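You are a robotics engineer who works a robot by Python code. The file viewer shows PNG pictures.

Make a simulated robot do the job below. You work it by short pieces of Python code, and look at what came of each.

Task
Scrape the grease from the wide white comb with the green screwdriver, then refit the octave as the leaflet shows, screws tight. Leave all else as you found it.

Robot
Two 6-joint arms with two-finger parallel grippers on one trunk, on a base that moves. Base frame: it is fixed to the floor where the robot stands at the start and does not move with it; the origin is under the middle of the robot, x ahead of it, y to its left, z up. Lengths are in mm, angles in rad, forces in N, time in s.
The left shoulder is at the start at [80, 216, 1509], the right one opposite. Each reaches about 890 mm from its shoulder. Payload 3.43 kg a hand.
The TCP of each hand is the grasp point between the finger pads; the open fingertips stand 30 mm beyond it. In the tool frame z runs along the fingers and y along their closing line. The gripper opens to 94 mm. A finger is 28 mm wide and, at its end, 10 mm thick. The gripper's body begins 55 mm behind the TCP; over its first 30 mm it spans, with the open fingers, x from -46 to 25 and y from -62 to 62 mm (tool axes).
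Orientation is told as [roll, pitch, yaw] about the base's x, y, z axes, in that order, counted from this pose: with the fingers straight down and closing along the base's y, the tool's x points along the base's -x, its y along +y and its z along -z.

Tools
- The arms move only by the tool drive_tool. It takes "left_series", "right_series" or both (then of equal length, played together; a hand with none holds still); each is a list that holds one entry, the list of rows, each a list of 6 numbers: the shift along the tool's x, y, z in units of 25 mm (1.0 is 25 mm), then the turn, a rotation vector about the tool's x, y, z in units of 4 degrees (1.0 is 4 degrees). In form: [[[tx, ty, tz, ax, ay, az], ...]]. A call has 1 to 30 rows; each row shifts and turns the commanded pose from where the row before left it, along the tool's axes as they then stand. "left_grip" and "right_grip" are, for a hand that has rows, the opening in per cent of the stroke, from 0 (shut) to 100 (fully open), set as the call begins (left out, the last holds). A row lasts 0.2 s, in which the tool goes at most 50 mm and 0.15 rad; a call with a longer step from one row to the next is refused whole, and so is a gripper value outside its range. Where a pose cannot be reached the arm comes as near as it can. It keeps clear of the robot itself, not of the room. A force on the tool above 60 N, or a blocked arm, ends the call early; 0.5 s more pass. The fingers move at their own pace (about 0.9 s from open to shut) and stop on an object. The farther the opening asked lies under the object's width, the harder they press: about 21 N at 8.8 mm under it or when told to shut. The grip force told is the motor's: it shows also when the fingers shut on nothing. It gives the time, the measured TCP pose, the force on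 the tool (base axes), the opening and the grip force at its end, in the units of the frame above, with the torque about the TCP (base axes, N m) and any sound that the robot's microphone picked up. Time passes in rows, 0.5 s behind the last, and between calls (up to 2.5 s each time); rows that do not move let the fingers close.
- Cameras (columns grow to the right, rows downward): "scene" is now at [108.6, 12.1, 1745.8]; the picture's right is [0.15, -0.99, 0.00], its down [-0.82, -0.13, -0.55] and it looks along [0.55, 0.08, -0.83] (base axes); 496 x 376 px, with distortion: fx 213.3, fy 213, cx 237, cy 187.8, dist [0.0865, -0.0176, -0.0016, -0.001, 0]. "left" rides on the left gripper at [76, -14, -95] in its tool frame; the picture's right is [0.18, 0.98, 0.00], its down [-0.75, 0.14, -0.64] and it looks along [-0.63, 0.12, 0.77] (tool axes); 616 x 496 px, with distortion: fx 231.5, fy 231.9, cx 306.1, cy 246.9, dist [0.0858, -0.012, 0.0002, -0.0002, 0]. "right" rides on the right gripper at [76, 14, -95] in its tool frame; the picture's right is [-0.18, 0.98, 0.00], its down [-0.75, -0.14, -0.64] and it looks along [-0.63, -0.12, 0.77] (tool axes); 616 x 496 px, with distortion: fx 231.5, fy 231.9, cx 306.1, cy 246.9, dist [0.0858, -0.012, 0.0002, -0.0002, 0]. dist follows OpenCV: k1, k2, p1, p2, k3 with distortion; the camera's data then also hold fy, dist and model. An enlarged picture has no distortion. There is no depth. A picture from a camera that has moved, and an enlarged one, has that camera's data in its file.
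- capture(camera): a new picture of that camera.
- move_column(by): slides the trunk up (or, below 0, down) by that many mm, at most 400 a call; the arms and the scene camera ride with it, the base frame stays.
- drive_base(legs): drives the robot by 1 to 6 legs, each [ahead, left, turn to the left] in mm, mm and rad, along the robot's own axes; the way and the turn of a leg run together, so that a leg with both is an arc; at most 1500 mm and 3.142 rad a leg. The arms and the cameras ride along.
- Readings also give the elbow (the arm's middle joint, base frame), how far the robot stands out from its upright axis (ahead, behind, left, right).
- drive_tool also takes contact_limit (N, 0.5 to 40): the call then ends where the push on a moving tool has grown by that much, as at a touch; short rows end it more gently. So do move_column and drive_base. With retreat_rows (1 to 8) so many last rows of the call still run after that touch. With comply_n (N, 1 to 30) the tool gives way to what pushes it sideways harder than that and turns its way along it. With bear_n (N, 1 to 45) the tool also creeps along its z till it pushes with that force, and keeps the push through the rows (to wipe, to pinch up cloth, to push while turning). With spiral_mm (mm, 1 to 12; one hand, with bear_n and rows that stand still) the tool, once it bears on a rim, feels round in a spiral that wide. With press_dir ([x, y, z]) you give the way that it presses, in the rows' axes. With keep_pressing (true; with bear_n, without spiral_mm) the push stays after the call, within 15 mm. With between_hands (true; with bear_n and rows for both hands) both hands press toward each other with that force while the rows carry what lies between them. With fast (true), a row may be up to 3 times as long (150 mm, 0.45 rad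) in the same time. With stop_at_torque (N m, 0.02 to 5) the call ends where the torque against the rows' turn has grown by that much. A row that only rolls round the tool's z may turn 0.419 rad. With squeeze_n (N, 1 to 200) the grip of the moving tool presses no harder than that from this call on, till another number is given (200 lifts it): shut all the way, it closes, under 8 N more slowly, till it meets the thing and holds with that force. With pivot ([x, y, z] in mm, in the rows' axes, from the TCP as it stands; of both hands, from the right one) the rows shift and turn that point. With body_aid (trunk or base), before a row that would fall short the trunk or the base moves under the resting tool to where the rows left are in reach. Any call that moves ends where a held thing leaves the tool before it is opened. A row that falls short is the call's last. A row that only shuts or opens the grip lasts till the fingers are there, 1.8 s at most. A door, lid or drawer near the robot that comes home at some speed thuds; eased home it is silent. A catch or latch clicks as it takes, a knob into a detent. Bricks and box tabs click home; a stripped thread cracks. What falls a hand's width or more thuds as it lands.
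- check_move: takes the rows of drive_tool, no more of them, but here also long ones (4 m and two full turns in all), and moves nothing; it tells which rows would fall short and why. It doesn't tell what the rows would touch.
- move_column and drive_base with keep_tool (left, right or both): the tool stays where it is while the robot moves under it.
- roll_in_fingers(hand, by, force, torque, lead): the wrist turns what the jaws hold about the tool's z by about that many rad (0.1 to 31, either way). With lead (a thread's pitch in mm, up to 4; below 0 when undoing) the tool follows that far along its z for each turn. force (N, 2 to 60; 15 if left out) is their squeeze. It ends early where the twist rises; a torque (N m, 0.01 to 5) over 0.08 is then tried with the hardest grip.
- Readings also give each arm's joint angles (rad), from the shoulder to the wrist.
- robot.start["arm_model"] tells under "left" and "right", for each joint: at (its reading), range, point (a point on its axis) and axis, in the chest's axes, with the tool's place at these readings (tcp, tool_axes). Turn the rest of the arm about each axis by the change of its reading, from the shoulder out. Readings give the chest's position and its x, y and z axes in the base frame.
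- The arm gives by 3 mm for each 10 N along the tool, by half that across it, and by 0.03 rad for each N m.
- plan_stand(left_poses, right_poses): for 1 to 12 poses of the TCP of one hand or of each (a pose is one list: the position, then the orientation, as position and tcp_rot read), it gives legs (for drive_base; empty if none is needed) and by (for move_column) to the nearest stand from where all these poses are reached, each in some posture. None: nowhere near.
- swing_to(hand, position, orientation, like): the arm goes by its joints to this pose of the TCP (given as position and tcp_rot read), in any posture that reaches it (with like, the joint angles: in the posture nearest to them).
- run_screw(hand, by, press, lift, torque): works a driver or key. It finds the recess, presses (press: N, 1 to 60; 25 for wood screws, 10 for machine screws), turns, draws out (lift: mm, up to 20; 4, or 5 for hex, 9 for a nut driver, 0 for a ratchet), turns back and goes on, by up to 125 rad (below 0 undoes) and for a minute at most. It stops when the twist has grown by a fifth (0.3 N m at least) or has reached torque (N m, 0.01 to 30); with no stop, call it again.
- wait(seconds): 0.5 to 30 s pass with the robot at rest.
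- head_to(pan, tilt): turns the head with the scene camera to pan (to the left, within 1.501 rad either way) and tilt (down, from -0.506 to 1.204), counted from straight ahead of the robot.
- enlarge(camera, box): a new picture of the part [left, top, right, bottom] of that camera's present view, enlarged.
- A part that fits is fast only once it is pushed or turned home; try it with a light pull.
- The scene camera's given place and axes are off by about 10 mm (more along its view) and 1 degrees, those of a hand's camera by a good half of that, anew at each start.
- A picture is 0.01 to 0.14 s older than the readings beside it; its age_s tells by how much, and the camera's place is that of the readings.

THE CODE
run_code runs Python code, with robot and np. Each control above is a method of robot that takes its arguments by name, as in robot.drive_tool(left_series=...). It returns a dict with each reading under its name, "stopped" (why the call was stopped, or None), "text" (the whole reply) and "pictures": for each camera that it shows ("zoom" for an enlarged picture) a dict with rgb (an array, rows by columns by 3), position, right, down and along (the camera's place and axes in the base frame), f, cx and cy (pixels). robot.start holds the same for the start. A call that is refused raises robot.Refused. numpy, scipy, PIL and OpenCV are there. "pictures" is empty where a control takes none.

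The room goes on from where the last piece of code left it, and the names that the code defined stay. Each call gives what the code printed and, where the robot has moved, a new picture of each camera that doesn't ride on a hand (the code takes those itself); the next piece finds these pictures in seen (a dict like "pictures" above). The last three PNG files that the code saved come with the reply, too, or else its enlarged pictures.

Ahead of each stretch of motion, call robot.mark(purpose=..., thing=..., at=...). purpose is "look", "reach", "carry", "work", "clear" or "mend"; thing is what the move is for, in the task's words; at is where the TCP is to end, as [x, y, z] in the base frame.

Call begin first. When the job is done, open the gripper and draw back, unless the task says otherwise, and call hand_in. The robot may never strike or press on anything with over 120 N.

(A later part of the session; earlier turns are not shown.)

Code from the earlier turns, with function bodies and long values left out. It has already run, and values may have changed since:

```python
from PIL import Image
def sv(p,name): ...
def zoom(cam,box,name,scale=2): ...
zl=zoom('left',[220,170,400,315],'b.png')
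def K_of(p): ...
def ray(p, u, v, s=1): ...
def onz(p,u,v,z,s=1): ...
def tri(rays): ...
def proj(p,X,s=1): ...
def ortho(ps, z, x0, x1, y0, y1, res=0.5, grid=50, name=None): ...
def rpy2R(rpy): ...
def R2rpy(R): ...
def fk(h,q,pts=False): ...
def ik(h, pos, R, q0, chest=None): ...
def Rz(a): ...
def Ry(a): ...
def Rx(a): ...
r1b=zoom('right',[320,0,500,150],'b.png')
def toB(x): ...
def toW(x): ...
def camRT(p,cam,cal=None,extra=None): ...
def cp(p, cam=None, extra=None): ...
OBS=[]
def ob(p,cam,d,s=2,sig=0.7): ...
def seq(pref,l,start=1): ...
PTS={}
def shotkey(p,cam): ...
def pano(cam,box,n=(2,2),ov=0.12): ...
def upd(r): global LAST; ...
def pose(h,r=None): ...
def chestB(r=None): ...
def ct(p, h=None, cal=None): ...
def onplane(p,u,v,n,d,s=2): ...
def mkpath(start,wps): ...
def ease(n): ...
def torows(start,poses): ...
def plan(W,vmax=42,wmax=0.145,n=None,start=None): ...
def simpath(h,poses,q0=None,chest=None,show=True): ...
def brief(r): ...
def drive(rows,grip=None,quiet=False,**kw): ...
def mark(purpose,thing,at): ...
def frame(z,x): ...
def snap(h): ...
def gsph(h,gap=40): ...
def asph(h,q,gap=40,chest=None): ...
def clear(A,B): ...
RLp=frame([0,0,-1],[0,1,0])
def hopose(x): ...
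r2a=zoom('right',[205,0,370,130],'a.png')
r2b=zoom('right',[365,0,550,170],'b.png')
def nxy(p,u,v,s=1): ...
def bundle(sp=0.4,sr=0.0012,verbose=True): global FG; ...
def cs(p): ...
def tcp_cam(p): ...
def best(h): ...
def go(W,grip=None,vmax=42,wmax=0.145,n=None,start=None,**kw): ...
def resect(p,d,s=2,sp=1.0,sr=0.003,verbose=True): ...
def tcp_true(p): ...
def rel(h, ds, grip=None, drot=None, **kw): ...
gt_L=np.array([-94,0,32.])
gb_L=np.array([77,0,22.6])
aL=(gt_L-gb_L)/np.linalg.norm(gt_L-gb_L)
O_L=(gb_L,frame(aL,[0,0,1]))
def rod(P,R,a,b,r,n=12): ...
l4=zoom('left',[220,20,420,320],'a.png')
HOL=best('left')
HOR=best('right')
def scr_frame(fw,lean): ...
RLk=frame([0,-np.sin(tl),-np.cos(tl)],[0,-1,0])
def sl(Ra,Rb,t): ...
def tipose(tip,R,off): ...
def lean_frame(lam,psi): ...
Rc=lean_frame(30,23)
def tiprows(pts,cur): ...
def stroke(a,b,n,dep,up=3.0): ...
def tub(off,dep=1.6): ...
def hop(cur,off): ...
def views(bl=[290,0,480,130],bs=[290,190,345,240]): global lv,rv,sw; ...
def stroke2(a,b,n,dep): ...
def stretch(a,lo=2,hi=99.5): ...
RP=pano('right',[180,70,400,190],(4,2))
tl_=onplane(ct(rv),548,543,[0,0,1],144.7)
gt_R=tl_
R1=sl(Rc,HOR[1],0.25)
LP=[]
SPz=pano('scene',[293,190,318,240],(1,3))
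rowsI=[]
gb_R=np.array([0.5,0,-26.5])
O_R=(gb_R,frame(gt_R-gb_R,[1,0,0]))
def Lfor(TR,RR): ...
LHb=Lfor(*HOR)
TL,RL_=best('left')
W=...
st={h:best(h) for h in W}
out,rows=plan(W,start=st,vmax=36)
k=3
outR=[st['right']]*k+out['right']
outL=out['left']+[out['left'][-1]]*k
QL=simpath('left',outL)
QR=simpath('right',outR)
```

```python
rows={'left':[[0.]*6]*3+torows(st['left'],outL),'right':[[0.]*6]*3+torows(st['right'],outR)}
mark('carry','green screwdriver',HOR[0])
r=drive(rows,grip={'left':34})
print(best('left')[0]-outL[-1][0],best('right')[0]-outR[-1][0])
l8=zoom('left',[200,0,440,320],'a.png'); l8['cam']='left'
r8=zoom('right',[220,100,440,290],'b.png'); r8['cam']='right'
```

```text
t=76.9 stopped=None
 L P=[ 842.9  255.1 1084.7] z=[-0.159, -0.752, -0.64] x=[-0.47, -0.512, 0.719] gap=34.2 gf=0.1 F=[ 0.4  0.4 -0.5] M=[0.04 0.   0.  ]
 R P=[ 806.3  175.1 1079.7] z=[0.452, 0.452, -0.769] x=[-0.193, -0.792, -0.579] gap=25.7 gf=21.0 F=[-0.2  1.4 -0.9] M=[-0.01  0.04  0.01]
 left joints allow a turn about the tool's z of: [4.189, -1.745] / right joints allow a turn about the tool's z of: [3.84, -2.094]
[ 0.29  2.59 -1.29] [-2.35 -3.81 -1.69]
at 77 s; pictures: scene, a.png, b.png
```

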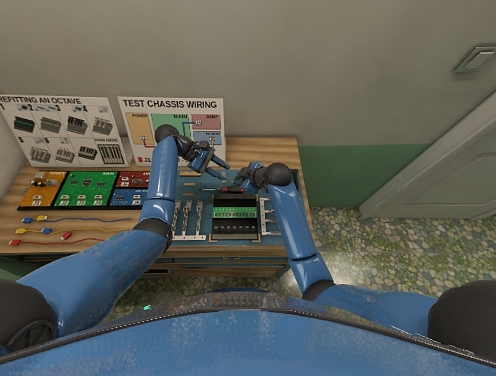

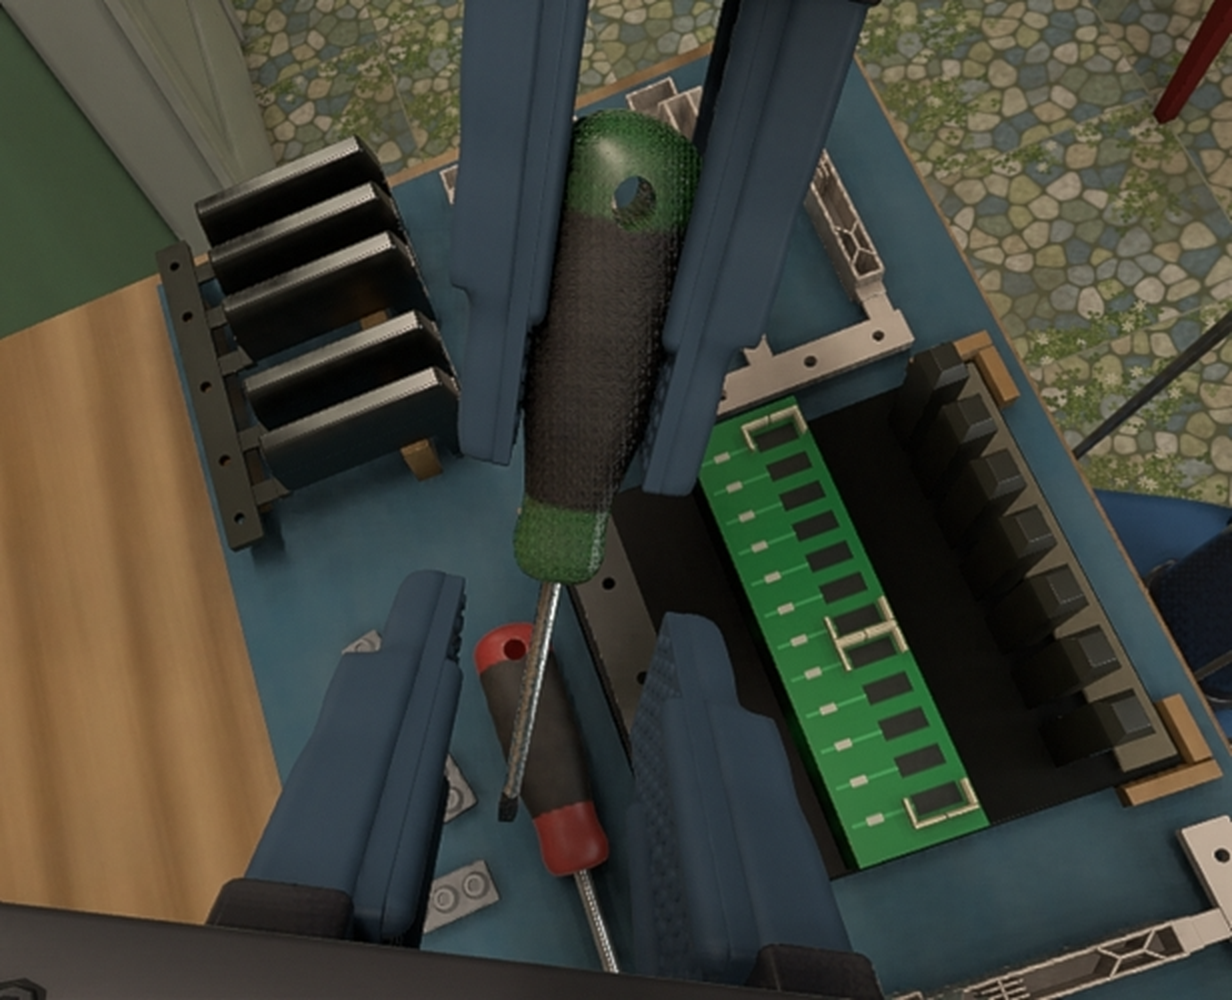

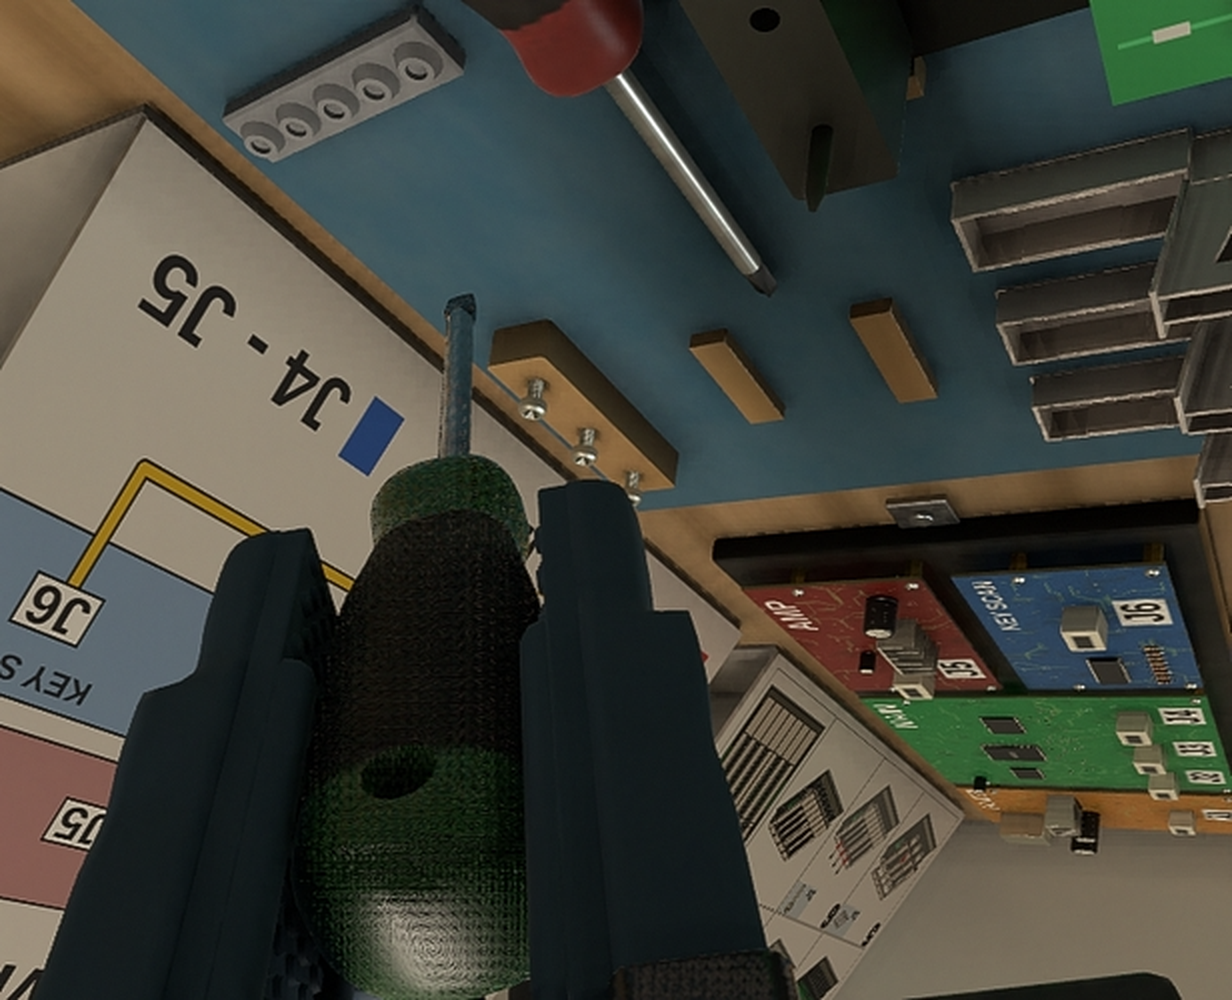

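```python
resect(l8,{**seq('K',[(239,518),(224,460),(205,386),(187,316),(174,266)]),'D1':(875,820),'D2':(859,781),'D3':(843,744),'D4':(828,709),'D5':(813,674),'D12':(722,458),'H3':(608,583),'N5':(1221,855)})
resect(r8,{**seq('A',[(418,67),(375,88),(335,108),(296,127),(259,145)]),'H1':(764,19),'P1':(812,210),'rtip':(771,294),'D1':(1172,33),'bBR':(374,396),'bTL':(368,476),'ra':(937,397),'rb':(898,403)})
TL,RL_=tcp_true(l8);TR,RR=tcp_true(r8)
print(TL,TR,proj(cs(l8),[TR+RR@np.array([-13.4,s*13.9,29.5]) for s in(1,-1)],2))
print(tri([ray(cs(l8),507,820,2),ray(cs(r8),461,296,2)]),TR+RR@gt_R)
LHb=Lfor(TR,RR); print(RL_.T@(LHb[0]-TL))
```

```text
resect [ 0.46 -0.8   0.43] [ 1.69 -0.79  0.2 ] res [ 0.08 -0.38 -0.01 -0.04 -0.23  0.35 -0.1   0.24 -0.24  0.23 -0.14 -0.59
  0.19 -0.11  0.49  0.53 -0.16 -0.37  0.09 -1.28 -0.68 -0.35  1.39  0.29
 -0.62  1.26]
resect [ 0.17 -0.42  0.98] [-0.5   1.03 -3.  ] res [-1.15  1.64 -0.82  0.87 -0.3   0.41  0.17 -0.53  1.17 -1.25  0.62  0.42
  0.58 -1.76 -0.13 -0.38 -0.39  0.34  0.56 -0.07 -0.12  0.34 -0.14  0.36
  0.07 -0.64]
[ 842.89  255.91 1086.11] [ 806.56  174.86 1078.54] [[644.52 494.62]
 [508.05 469.63]]
(array([873.2 , 242.46, 969.6 ]), [0.06285820522086513, 0.06285820522063118]) [873.04 243.06 969.55]
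[ 2.65  0.13 47.39]
at 77 s; pictures: none, as the robot has not moved
```

```python
tg=TL+RL_@np.array([2.8,0.1,47.4])
mark('reach','green screwdriver',tg)
r=go({'left':[(tg,RL_)]},start={'left':(TL,RL_)},vmax=20)
l8=zoom('left',[200,0,440,320],'a.png'); l8['cam']='left'
```

```text
t=78.2 stopped=None
 L P=[ 832.1  217.5 1058.3] z=[-0.159, -0.752, -0.64] x=[-0.47, -0.512, 0.719] gap=34.2 gf=0.0 F=[0.8 0.6 0.4] M=[0.02 0.03 0.01]
 R P=[ 806.   174.8 1079.7] z=[0.452, 0.452, -0.769] x=[-0.193, -0.792, -0.579] gap=25.7 gf=21.1 F=[ 0.1 -0.7 -0.2] M=[-0.01  0.03  0.  ]
 left joints allow a turn about the tool's z of: [4.189, -1.745]
  at left [ 832.92  218.3  1058.36] err [-1.07 -0.6   0.63] [0.002, 0.001, 0.002]
at 78 s; pictures: scene, a.png
```

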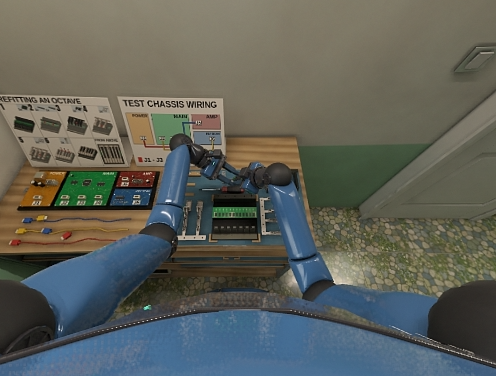

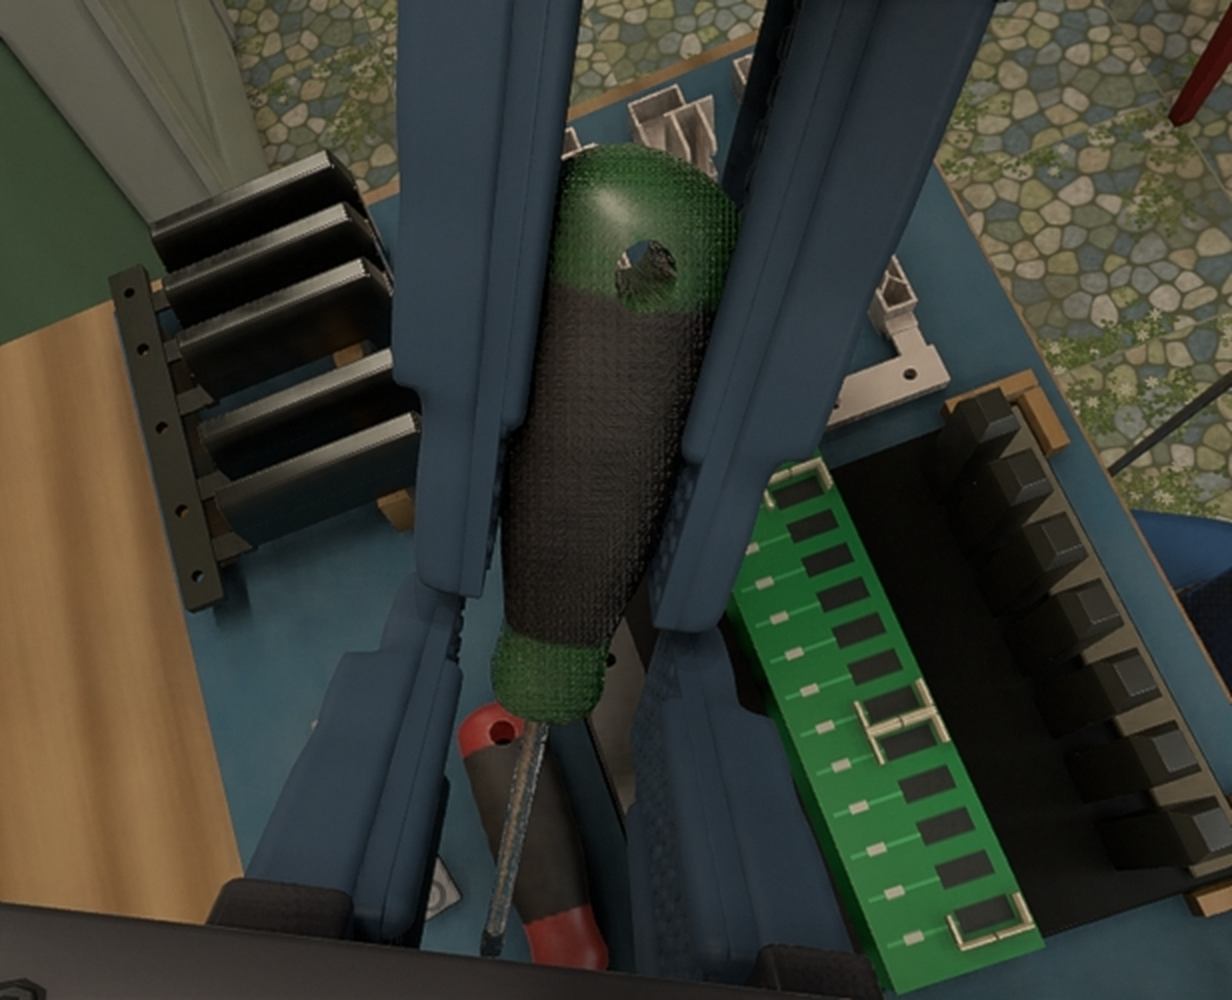

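```python
r=drive({'left':[[-1.0/25,-1.0/25,0,0,0,0]]+[[0.]*6]*3},grip={'left':0})
R7=frame([0,0,-1],[0.233,-0.972,0]); c7=(PTS['B1']+PTS['B7'])/2; print(c7,PTS['B1'],PTS['B7'])
TL,RL_=best('left');TR,RR=best('right')
Gplace=np.array([913.5,391,929.])
W={'left':[(TL+[3,10,-4],RL_),(np.array([880,310,1035.]),sl(RLp,RL_,0.45)),(np.array([912,386,975.]),RLp),(np.array([913.5,391,945.]),RLp)],
   'right':[(TR-62*RR[:,2],RR),(np.array([810,130,1110.]),sl(RR,R7,0.4)),(np.array([c7[0],c7[1],1030]),R7)]}
st={'left':(TL,RL_),'right':(TR,RR)}
oL,_=plan({'left':W['left']},start=st); oR,_=plan({'right':W['right']},start=st,n=len(oL['left'])+2,vmax=30)
outL=[st['left']]*3+oL['left']; outR=oR['right']
while len(outR)<len(outL): outR=outR+[outR[-1]]
while len(outL)<len(outR): outL=outL+[outL[-1]]
QL=simpath('left',outL);QR=simpath('right',outR)
for (P,R),(P2,R2),a,b in zip(outL,outR,QL,QR):
    SR=asph('right',b,40); print(P,P2,round(clear(SR,asph('left',a,21))),round(clear(SR,rod(P,R,gb_L+13*aL,gt_L,13))))
```

```text
t=79.0 stopped=None
 L P=[ 834.8  219.5 1059.5] z=[-0.159, -0.75, -0.642] x=[-0.47, -0.514, 0.717] gap=20.7 gf=21.0 F=[-1.9  0.3  0. ] M=[ 0.05  0.02 -0.05]
 R P=[ 806.4  174.7 1080.1] z=[0.455, 0.452, -0.767] x=[-0.193, -0.791, -0.581] gap=25.7 gf=20.7 F=[0.6 0.1 1.1] M=[-0.03 -0.07 -0.01]
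 left joints allow a turn about the tool's z of: [4.189, -1.745]
[915.11 176.64 900.77] [906.   214.43 900.54] [924.23 138.85 901.  ]
left rows 25 worst 0.0 max dq 0.17 end [-0.02  0.6   0.    0.84  0.   -1.44 -1.55] | min [-0.06  0.41  0.    0.76  0.   -1.91 -1.55] max [-0.    0.76  0.    1.27  0.88 -1.44  1.2 ]
right rows 25 worst 0.0 max dq 0.14 end [-0.36  0.72  0.    0.9   0.   -1.61 -1.44] | min [-0.36  0.01  0.    0.9   0.   -1.82 -1.44] max [-0.23  0.72  0.    2.13  0.33 -1.36 -0.87]
[ 834.58  218.53 1058.44] [ 803.36  171.52 1084.33] 14 5
[ 834.58  218.53 1058.44] [ 797.53  166.7  1093.74] 25 5
[ 834.58  218.53 1058.44] [ 789.61  159.8  1107.08] 41 4
[ 837.72  228.85 1054.36] [ 781.66  151.85 1121.02] 68 15
[ 841.36  237.11 1052.19] [ 778.25  146.26 1127.2 ] 84 26
[ 846.26  247.87 1049.49] [ 779.07  142.58 1126.82] 94 37
[ 851.87  259.53 1046.78] [ 781.75  139.2  1125.45] 104 53
[ 856.6   268.67 1044.88] [ 785.89  136.2  1123.3 ] 112 69
[ 860.64  275.91 1043.54] [ 791.12  133.67 1120.54] 117 85
[ 864.18  281.83 1042.52] [ 797.07  131.73 1117.32] 121 101
[ 867.42  287.03 1041.6 ] [ 803.38  130.48 1113.82] 124 117
[ 870.55  292.11 1040.52] [ 809.66  130.   1110.2 ] 127 132
[ 873.77  297.68 1039.06] [ 816.17  130.41 1106.16] 128 144
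[ 877.26  304.32 1036.98] [ 823.52  131.74 1101.22] 123 146
[ 881.2   312.57 1034.08] [ 831.69  133.96 1095.43] 120 143
[ 885.41  321.66 1030.86] [ 840.62  137.04 1088.84] 113 136
[ 889.71  331.08 1027.19] [ 850.29  140.97 1081.5 ] 105 125
[ 894.    340.71 1022.66] [ 860.67  145.72 1073.46] 100 114
[ 898.21  350.41 1016.87] [ 871.71  151.26 1064.77] 99 105
[ 902.24  360.03 1009.4 ] [ 883.39  157.59 1055.48] 100 98
[906.   369.44 999.85] [ 895.66  164.67 1045.65] 105 94
[909.41 378.51 987.81] [ 905.24  170.45 1037.96] 108 98
[911.67 385.   976.9 ] [ 911.79  174.54 1032.68] 107 103
[912.94 389.05 959.04] [ 915.11  176.64 1030.  ] 109 114
[913.5 391.  945. ] [ 915.11  176.64 1030.  ] 111 124
at 79 s; pictures: scene
```

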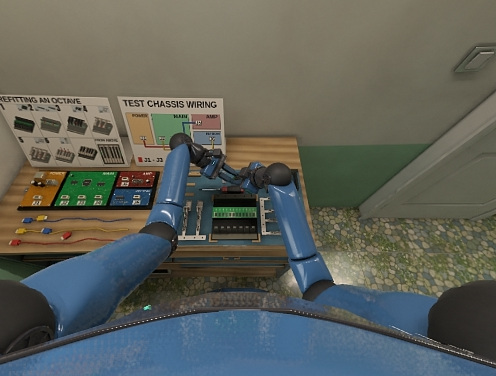

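```python
CMDT={}
rows={'left':[[0.]*6]*2+torows(st['left'],outL),'right':[[0.]*6]*2+torows(st['right'],outR)}
mark('carry','green screwdriver',Gplace)
r=drive(rows,grip={'right':38})
print(best('left')[0]-outL[-1][0],best('right')[0]-outR[-1][0])
l9=zoom('left',[220,20,420,320],'a.png'); l9['cam']='left'
r9=zoom('right',[200,20,440,240],'b.png'); r9['cam']='right'
```

```text
t=85.5 stopped=None
 L P=[913.3 390.8 943.4] z=[-0.002, -0.007, -1.0] x=[-0.003, 1.0, -0.007] gap=20.7 gf=21.1 F=[0.6 0.1 0.3] M=[ 0.01 -0.01  0.05]
 R P=[ 916.4  177.2 1029.9] z=[0.001, 0.002, -1.0] x=[0.232, -0.973, -0.002] gap=38.5 gf=0.0 F=[-0.2  0.4  0.4] M=[ 0.02  0.02 -0.01]
 left joints allow a turn about the tool's z of: [1.396, -4.538] / right joints allow a turn about the tool's z of: [4.363, -1.571]
[-0.37 -0.17 -1.62] [-0.75  0.88  0.65]
at 85 s; pictures: scene, a.png, b.png
```

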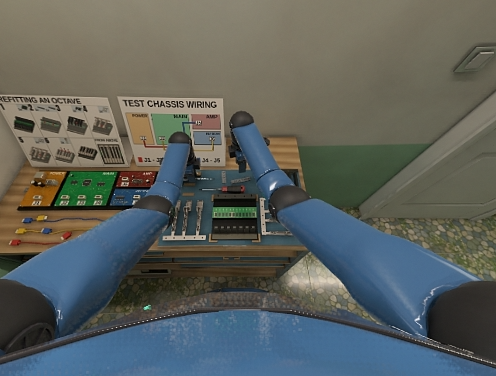

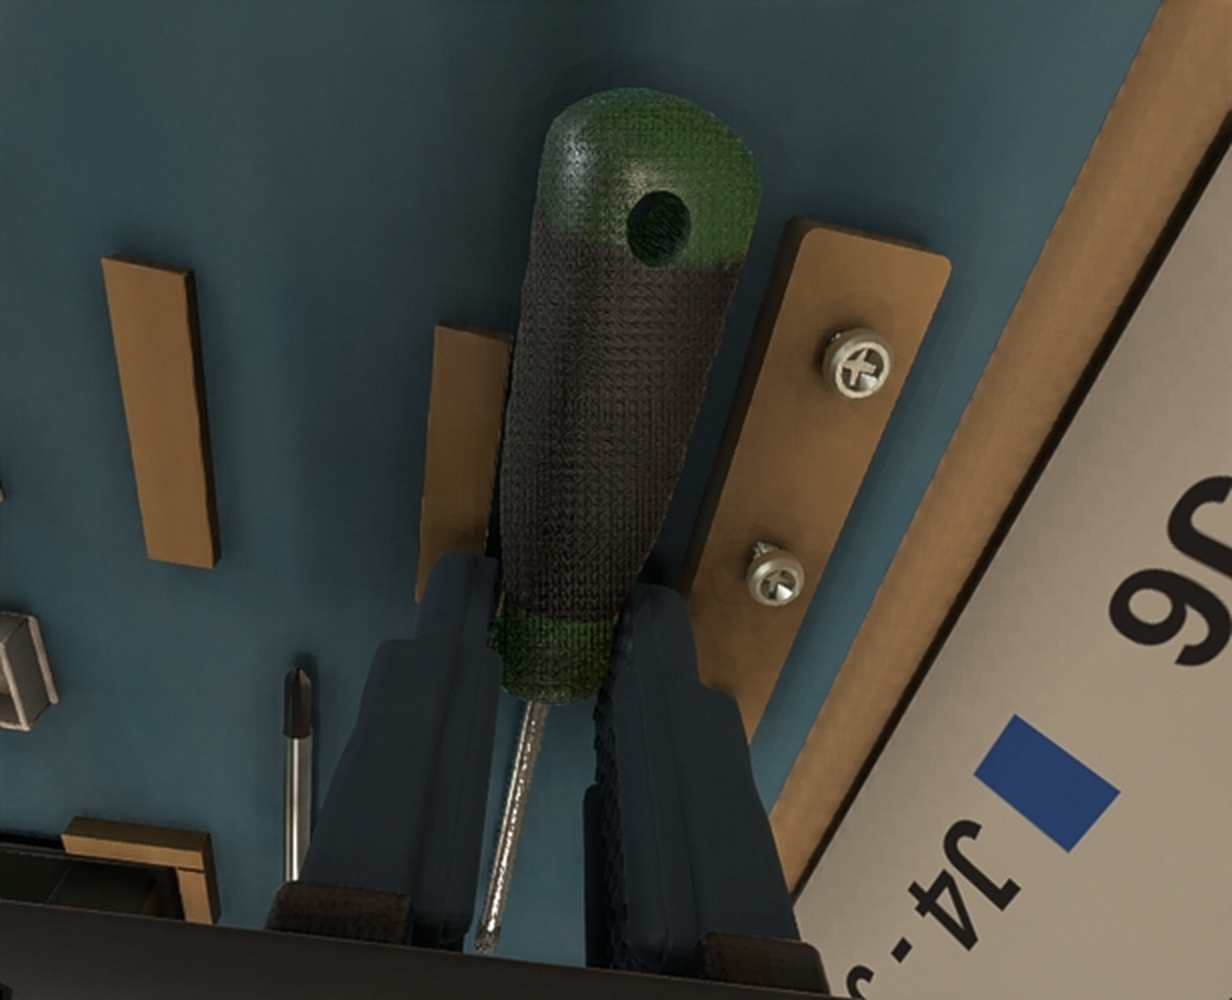

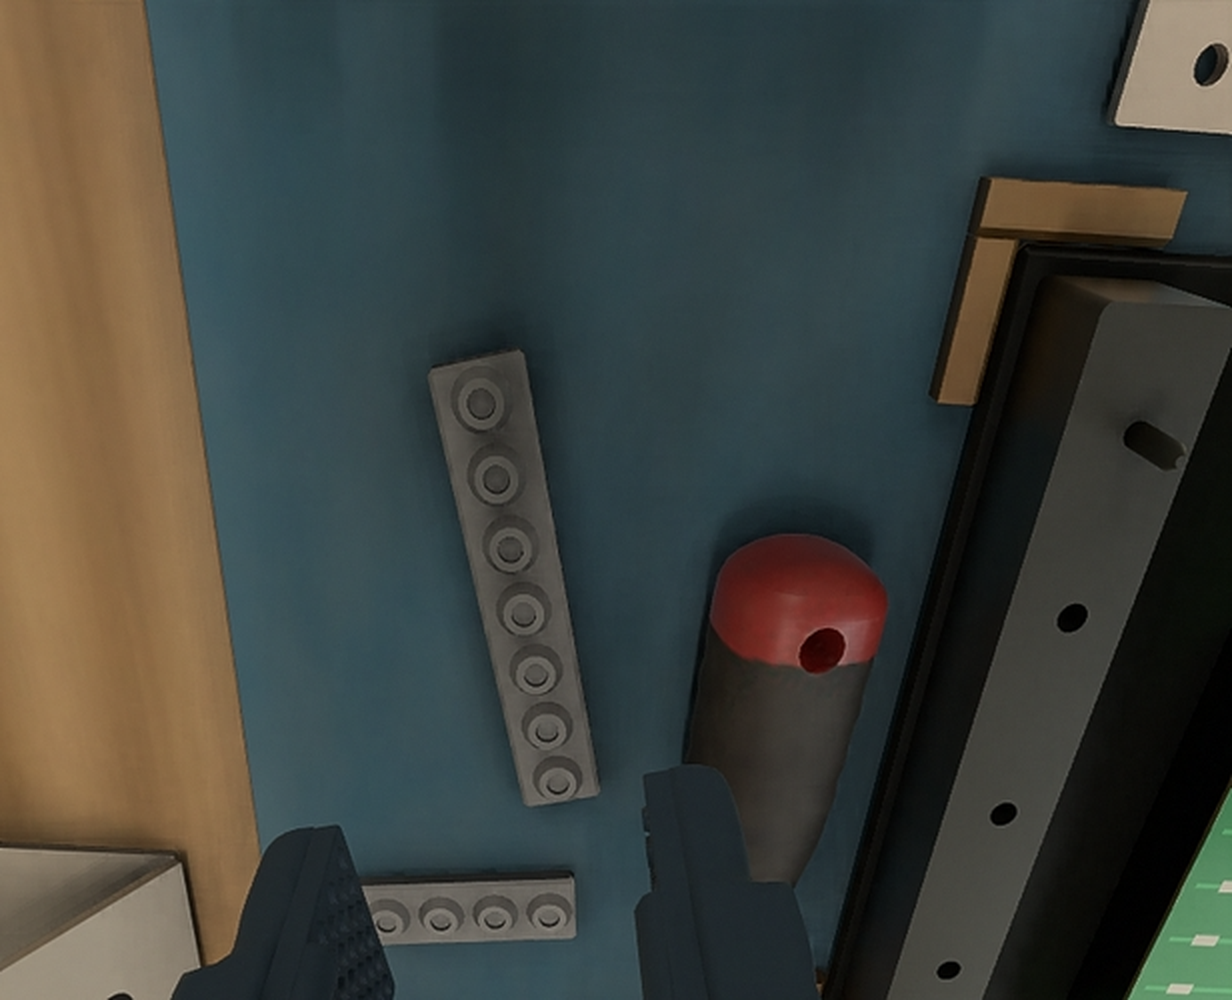

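```python
r=rel('left',[[-0.3,0,-5],[-0.3,0,-5],[0,0,-3.5],[0,0,-2]],contact_limit=3)
l9=zoom('left',[220,20,420,320],'a.png'); l9['cam']='left'
```

```text
t=86.5 stopped=None
 L P=[913.  390.5 929.1] z=[-0.004, -0.007, -1.0] x=[-0.003, 1.0, -0.007] gap=20.7 gf=20.9 F=[0.6 0.6 0.2] M=[ 0.04 -0.03  0.  ]
 R P=[ 916.5  177.2 1029.8] z=[0.001, 0.002, -1.0] x=[0.232, -0.973, -0.002] gap=38.5 gf=0.1 F=[-0.2 -0.7 -0.3] M=[ 0.02 -0.    0.01]
 left joints allow a turn about the tool's z of: [1.396, -4.538]
  at [912.42 390.13 929.27]
at 86 s; pictures: scene, a.png
```

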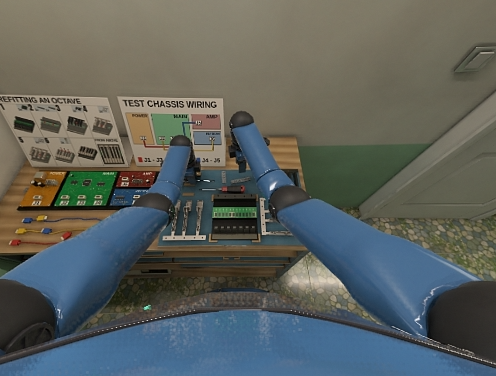

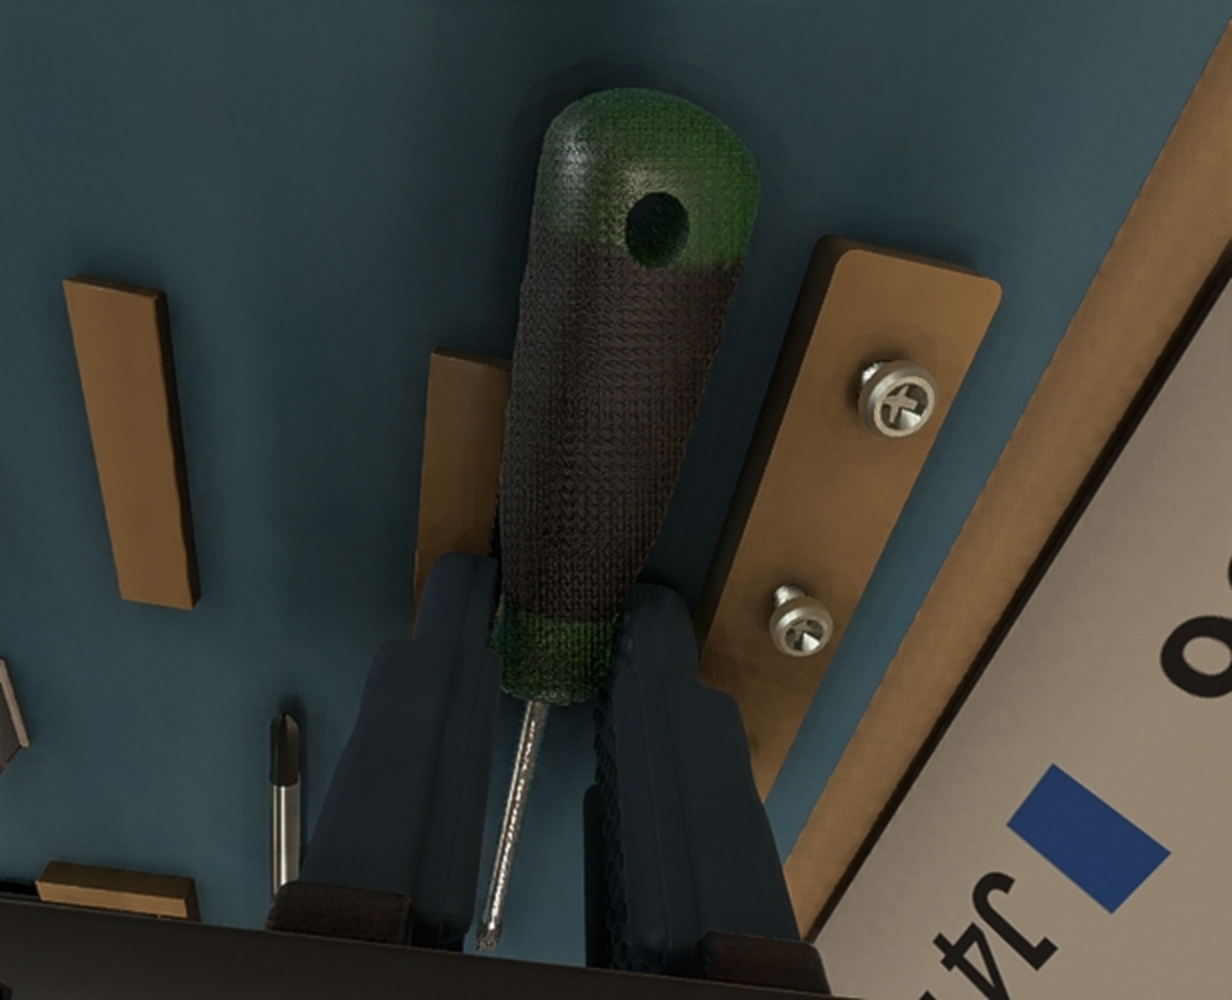

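```python
R5=frame([0,0,-1],[-0.995,-0.097,0])
TL,RL_=best('left')
o,_=plan({'left':[(TL+[0,0,35],RLp),(np.array([922,375,1005.]),sl(RLp,R5,0.35)),(np.array([928,350,1040.]),R5)]},start={'left':(TL+[0,0,-1],RL_)})
poses=[(TL+[0,0,-1],RL_)]*3+o['left']; simpath('left',poses)
mark('clear','green screwdriver',poses[-1][0])
r=drive({'left':torows((TL,RL_),poses)},grip={'left':27})
mark('reach','long contact strip',[c7[0],c7[1],970])
r=upd(robot.move_column(by=-60)); brief(r); print(chestB())
l9=zoom('left',[150,60,500,320],'a.png'); l9['cam']='left'
r9=zoom('right',[200,60,440,280],'b.png'); r9['cam']='right'
```

```text
left rows 19 worst 0.0 max dq 0.14 end [-0.09  0.62  0.    1.09  0.   -1.72  0.19] | min [-0.09  0.57  0.    0.74  0.   -1.72 -1.55] max [-0.02  0.62  0.    1.09  0.01 -1.37  0.19]
t=91.0 stopped=None
 L P=[ 929.   350.2 1037.4] z=[0.0, 0.006, -1.0] x=[-0.996, -0.092, -0.001] gap=27.5 gf=0.1 F=[-0.2  0.1  0.3] M=[-0.02  0.    0.  ]
 R P=[ 916.1  178.4 1030.8] z=[0.001, 0.002, -1.0] x=[0.232, -0.973, -0.002] gap=38.5 gf=0.1 F=[-0.2  0.3  0.1] M=[-0.03  0.02  0.02]
 left joints allow a turn about the tool's z of: [3.142, -2.793]
t=92.3 stopped=None
 L P=[929.3 349.8 978.8] z=[-0.0, 0.003, -1.0] x=[-0.996, -0.09, 0.0] gap=27.5 gf=0.1 F=[1.  0.5 0.5] M=[-0.05 -0.02 -0.01]
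 R P=[914.9 178.  971.3] z=[0.001, 0.002, -1.0] x=[0.232, -0.973, -0.002] gap=38.5 gf=0.1 F=[-0.5  1.1  0.6] M=[0.02 0.02 0.  ]
(array([ 290.23,  186.02, 1448.2 ]), array([[ 1.,  0.,  0.],
       [-0.,  1., -0.],
       [-0.,  0.,  1.]]))
at 92 s; pictures: scene, a.png, b.png
```

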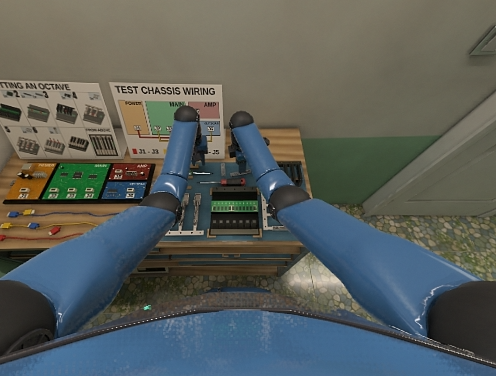

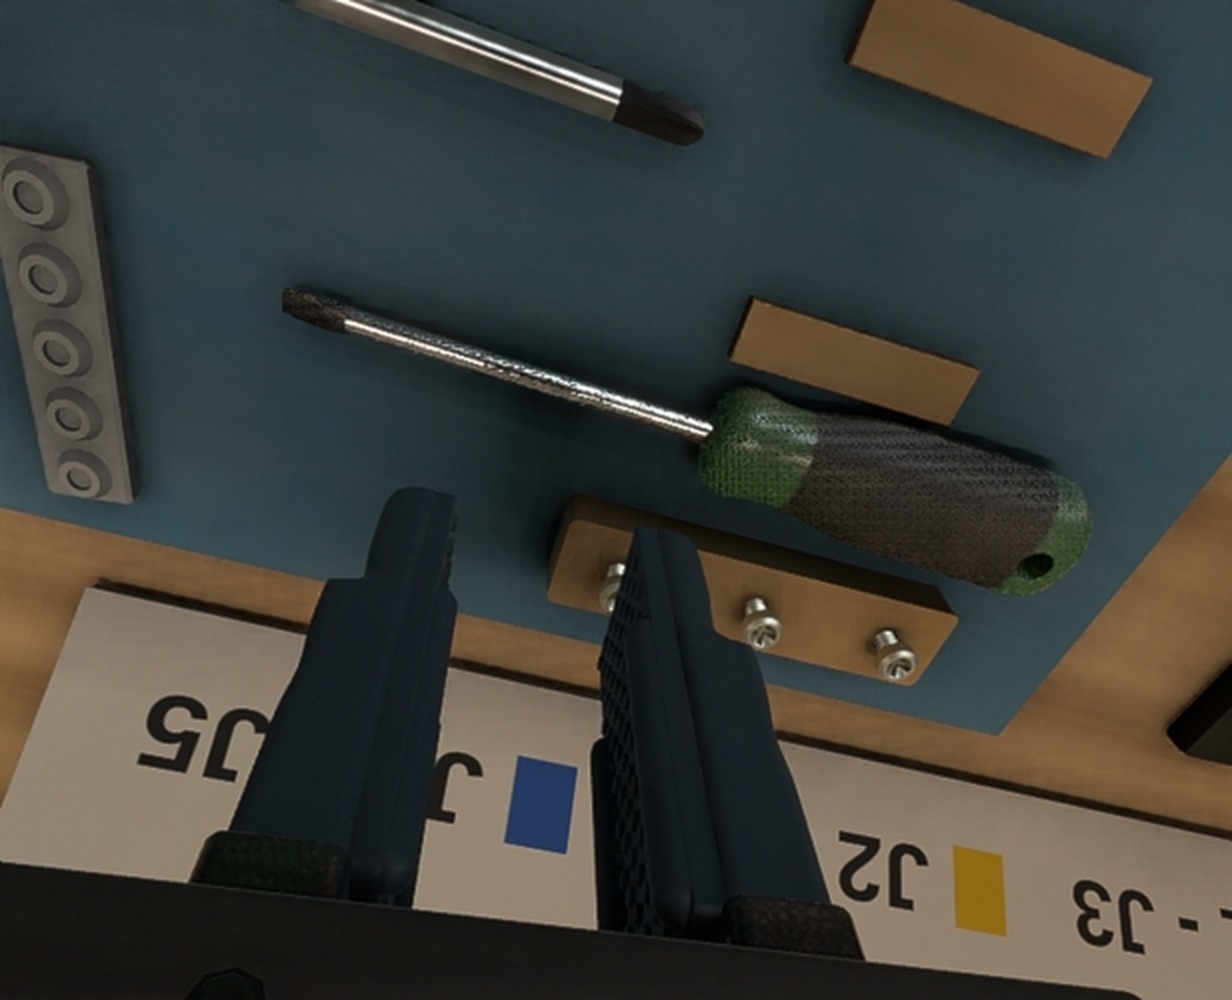

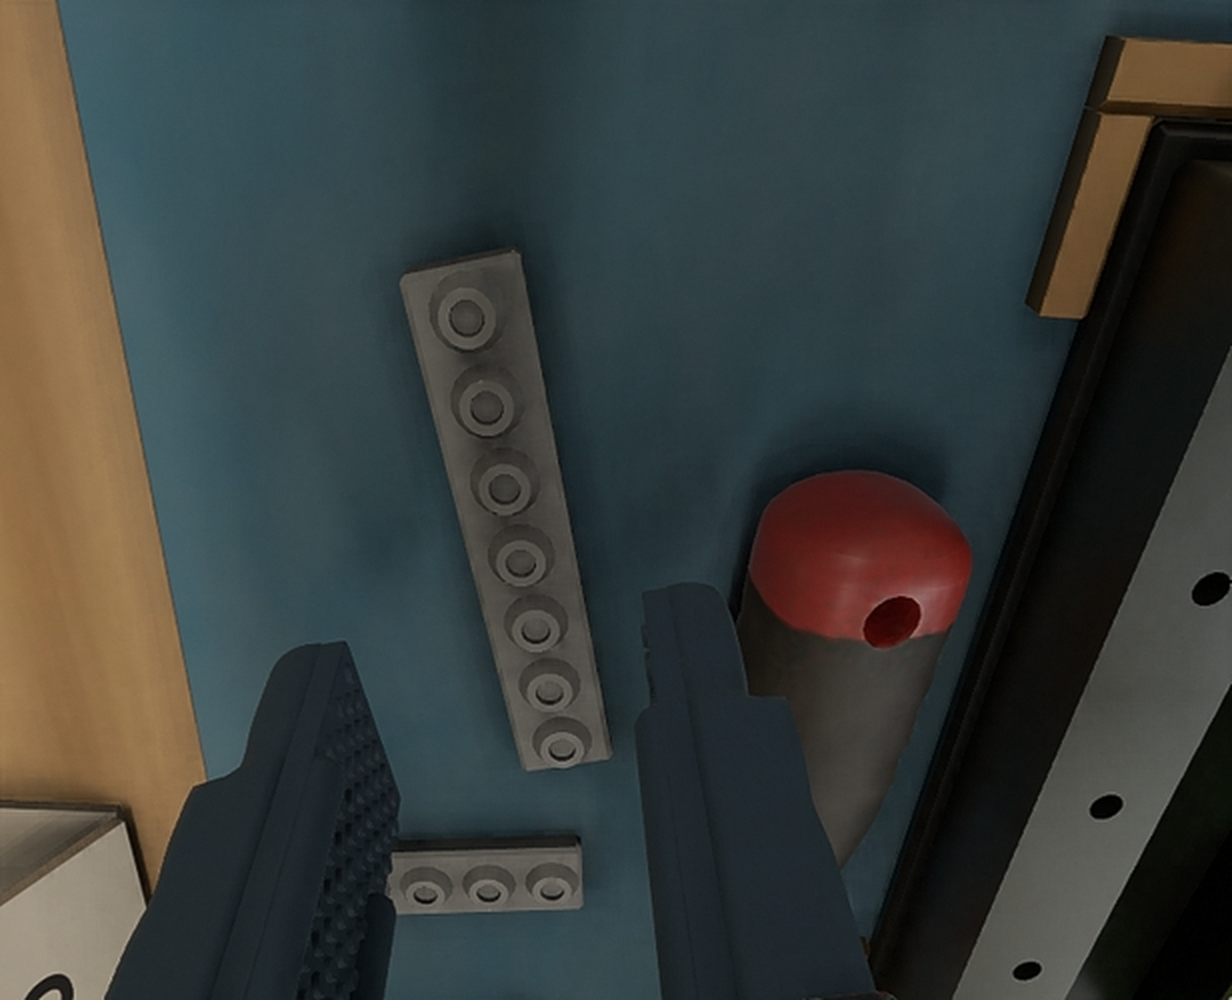

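```python
ob(r9,'right',{**seq('B',[(562,748),(550,690),(536,629),(521,563),(505,489),(486,408),(466,318)]),'A1':(552,889),'A2':(488,891),'A3':(425,893),'H3':(1211,589),'H2':(1106,806),'H1':(1027,970),'s7a':(401,284),'s7b':(521,258),'s7c':(527,770),'s7d':(611,758)})
ob(r1b,'right',{'s7a':(167,854),'s7b':(136,760),'s7c':(672,626),'s7d':(657,515),'s5a':(793,517),'s5b':(914,480),'s5c':(780,918),'s5d':(879,894)},sig=1.2)
ob(r2a,'right',{'s7a':(95,148),'s7b':(145,62),'s7c':(548,547),'s7d':(602,497),'s5a':(663,601),'s5b':(716,667),'s5c':(441,731),'s5d':(496,786)},sig=1.2)
ob(l9,'left',{**seq('A',[(27,197),(42,277),(55,351),(68,417),(80,479)]),'S2':(764,636),'S1':(899,666),'rd':(851,64),'rb':(1108,158),'ra':(1152,80),'matBL':(998,735),'bBR':(519,756),'bBL':(577,767),'bTR':(505,843),'bTL':(566,854),'s5b':(88,166),'s5d':(131,503),'s5c':(52,492)},sig=0.8)
OBS[:]=[o for o in OBS if not(o[0][0] in 'Wt' and o[0][1].isdigit() and False)]
sd=bundle()
for k in['s7a','s7b','s7c','s7d','s5a','s5b','s5c','s5d','B1','B7','A1','A5','matBL','ra','H2','P1']: print(k,PTS[k])
print(np.linalg.norm(PTS['s7a']-PTS['s7b']),np.linalg.norm(PTS['s7a']-PTS['s7c']),np.linalg.norm(PTS['s5a']-PTS['s5b']),np.linalg.norm(PTS['s5a']-PTS['s5c']))
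ortho([cs(zl)],925,715,770,105,295,res=0.15,grid=10,name='a.png')
ortho([cs(l4)],925,715,770,105,295,res=0.15,grid=10,name='b.png')
ortho([cs(r2b)],925,715,770,105,295,res=0.15,grid=10,name='c.png')
```

```text
rms 0.5426697402980599 fingers [13.47  1.08 29.6 ] res [-0.75  0.19  1.18 -0.94 -0.06  1.59  1.67 -0.71  0.77 -0.55 -1.24  1.02
 -1.03  0.41  0.6   0.25  0.59  0.21 -0.24 -0.61 -0.11 -0.48]
left [3.65 0.2  1.93] [ 9.95 -0.06 -2.37] sd [0.23 0.4  0.47] [1.35 1.22 1.  ]
right [ 5.04 -1.49 -9.27] [-9.55  5.23 -2.17] sd [0.25 0.41 0.47] [1.52 1.19 1.  ]
scene [-1.11  5.76 12.97] [ 4.99 -6.49 -1.7 ] sd [1.61 1.79 1.04] [1.95 1.75 1.33]
  outlier s7b right [ 1.23 -2.75]
  shot left [ 420.  302. 1148.] [-0.01 -0.66  0.66] [ 2.35 -0.32 -0.78]
  shot left [ 584.  632. 1146.] [-0.1   0.25 -0.33] [-0.72 -0.44 -0.98]
  shot left [ 709.  207. 1071.] [ 0.23 -0.08  0.03] [ 0.01  0.37 -0.01]
  shot left [ 752.  429. 1177.] [0.09 0.03 0.09] [-0.03  0.99  1.76]
  shot left [ 760.  510. 1074.] [-0.01 -0.49  0.35] [ 0.09 -0.02  0.3 ]
  shot left [ 776.  657. 1068.] [-0.06  0.09 -0.24] [-0.16 -0.5   0.04]
  shot right [ 556.  -89. 1223.] [ 0.32  0.06 -0.1 ] [-0.19  1.2  -0.3 ]
  shot right [ 652.  -38. 1135.] [ 0.04 -0.16 -0.02] [0.36 0.09 0.09]
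  shot right [ 664.  186. 1185.] [-0.33  0.39 -0.38] [-0.74 -0.41  0.46]
  shot right [ 804.  281. 1224.] [ 0.05 -0.27  0.04] [ 0.58 -0.48 -0.77]
  shot right [ 873.  300. 1065.] [-0.9   0.63 -0.25] [-0.87 -1.27 -0.01]
  shot scene [  99.   64. 1766.] [ 0.01 -0.   -0.05] [0.1  0.01 0.17]
  shot scene [ 342.  268. 1741.] [-0.02  0.01  0.06] [-0.08 -0.04 -0.18]
s7a [934.15 135.32 896.29]
s7b [916.82 131.21 895.67]
s7c [912.65 222.3  897.48]
s7d [896.22 218.34 897.56]
s5a [901.11 241.87 895.71]
s5b [899.48 260.01 896.  ]
s5c [967.09 248.83 896.27]
s5d [965.19 265.86 897.01]
B1 [905.82 214.27 900.55]
B7 [924.21 138.69 900.73]
A1 [905.99 251.39 900.51]
A5 [959.86 256.61 900.13]
matBL [976.32 499.47 891.46]
ra [837.4  432.27 896.27]
H2 [815.78 201.71 928.19]
P1 [815.5  271.73 944.5 ]
17.819682974185486 89.60447283226473 18.21623602698323 66.34223857347165
at 92 s; pictures: a.png, b.png, c.png
```

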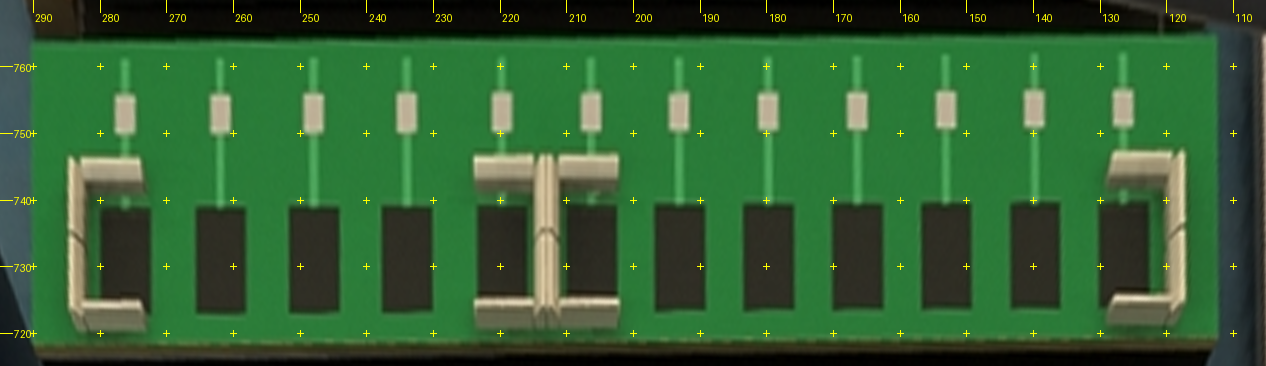

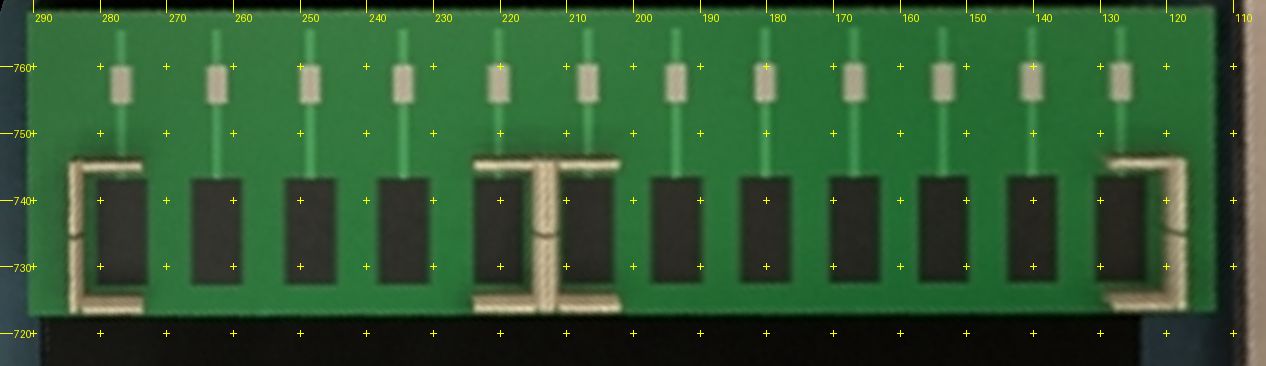

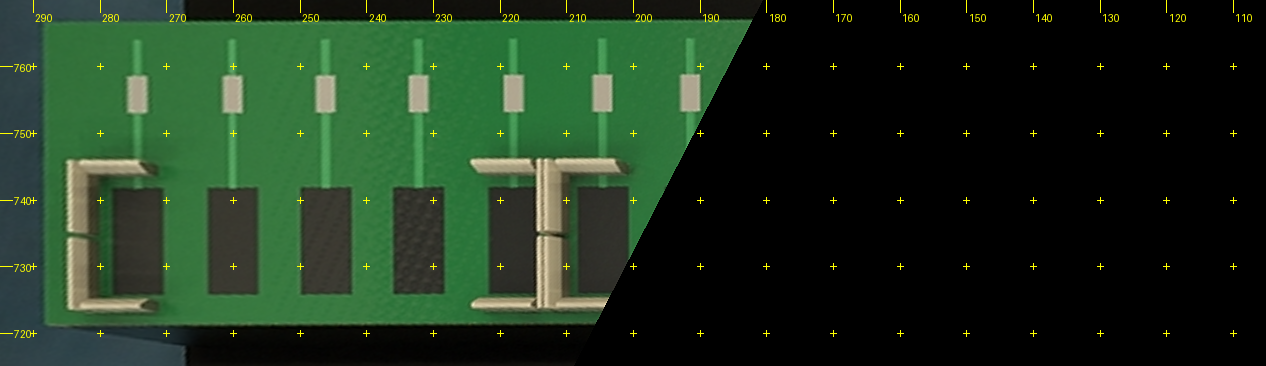

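```python
TR,RR=tcp_true(r9); print(TR,RR[:,0])
c7=(PTS['B1']+PTS['B7'])/2; d7=PTS['B7']-PTS['B1']; R7=frame([0,0,-1],d7)
tg=np.array([c7[0],c7[1],923.2])
mark('reach','long contact strip',tg)
r=go({'right':[(tg+[0,0,12],R7),(tg,R7)]},start={'right':(TR,RR)},grip={'right':26},vmax=14,contact_limit=4)
r10=zoom('right',[230,90,410,290],'b.png'); r10['cam']='right'
```

```text
[915.22 177.54 970.84] [ 0.23 -0.97 -0.  ]
t=94.6 stopped=None
 L P=[929.4 349.9 978.3] z=[-0.0, 0.003, -1.0] x=[-0.996, -0.09, 0.0] gap=27.5 gf=0.0 F=[-0.2  0.6  0.1] M=[-0.03  0.04 -0.01]
 R P=[916.4 176.5 924.8] z=[-0.001, -0.007, -1.0] x=[0.241, -0.971, 0.006] gap=26.1 gf=0.0 F=[ 0.5 -0.2 -0.6] M=[ 0.03 -0.01 -0.02]
 right joints allow a turn about the tool's z of: [4.363, -1.571]
  at right [915.77 176.22 924.51] err [ 0.76 -0.26  1.31] [-0.007, 0.001, 0.003]
at 95 s; pictures: scene, b.png
```

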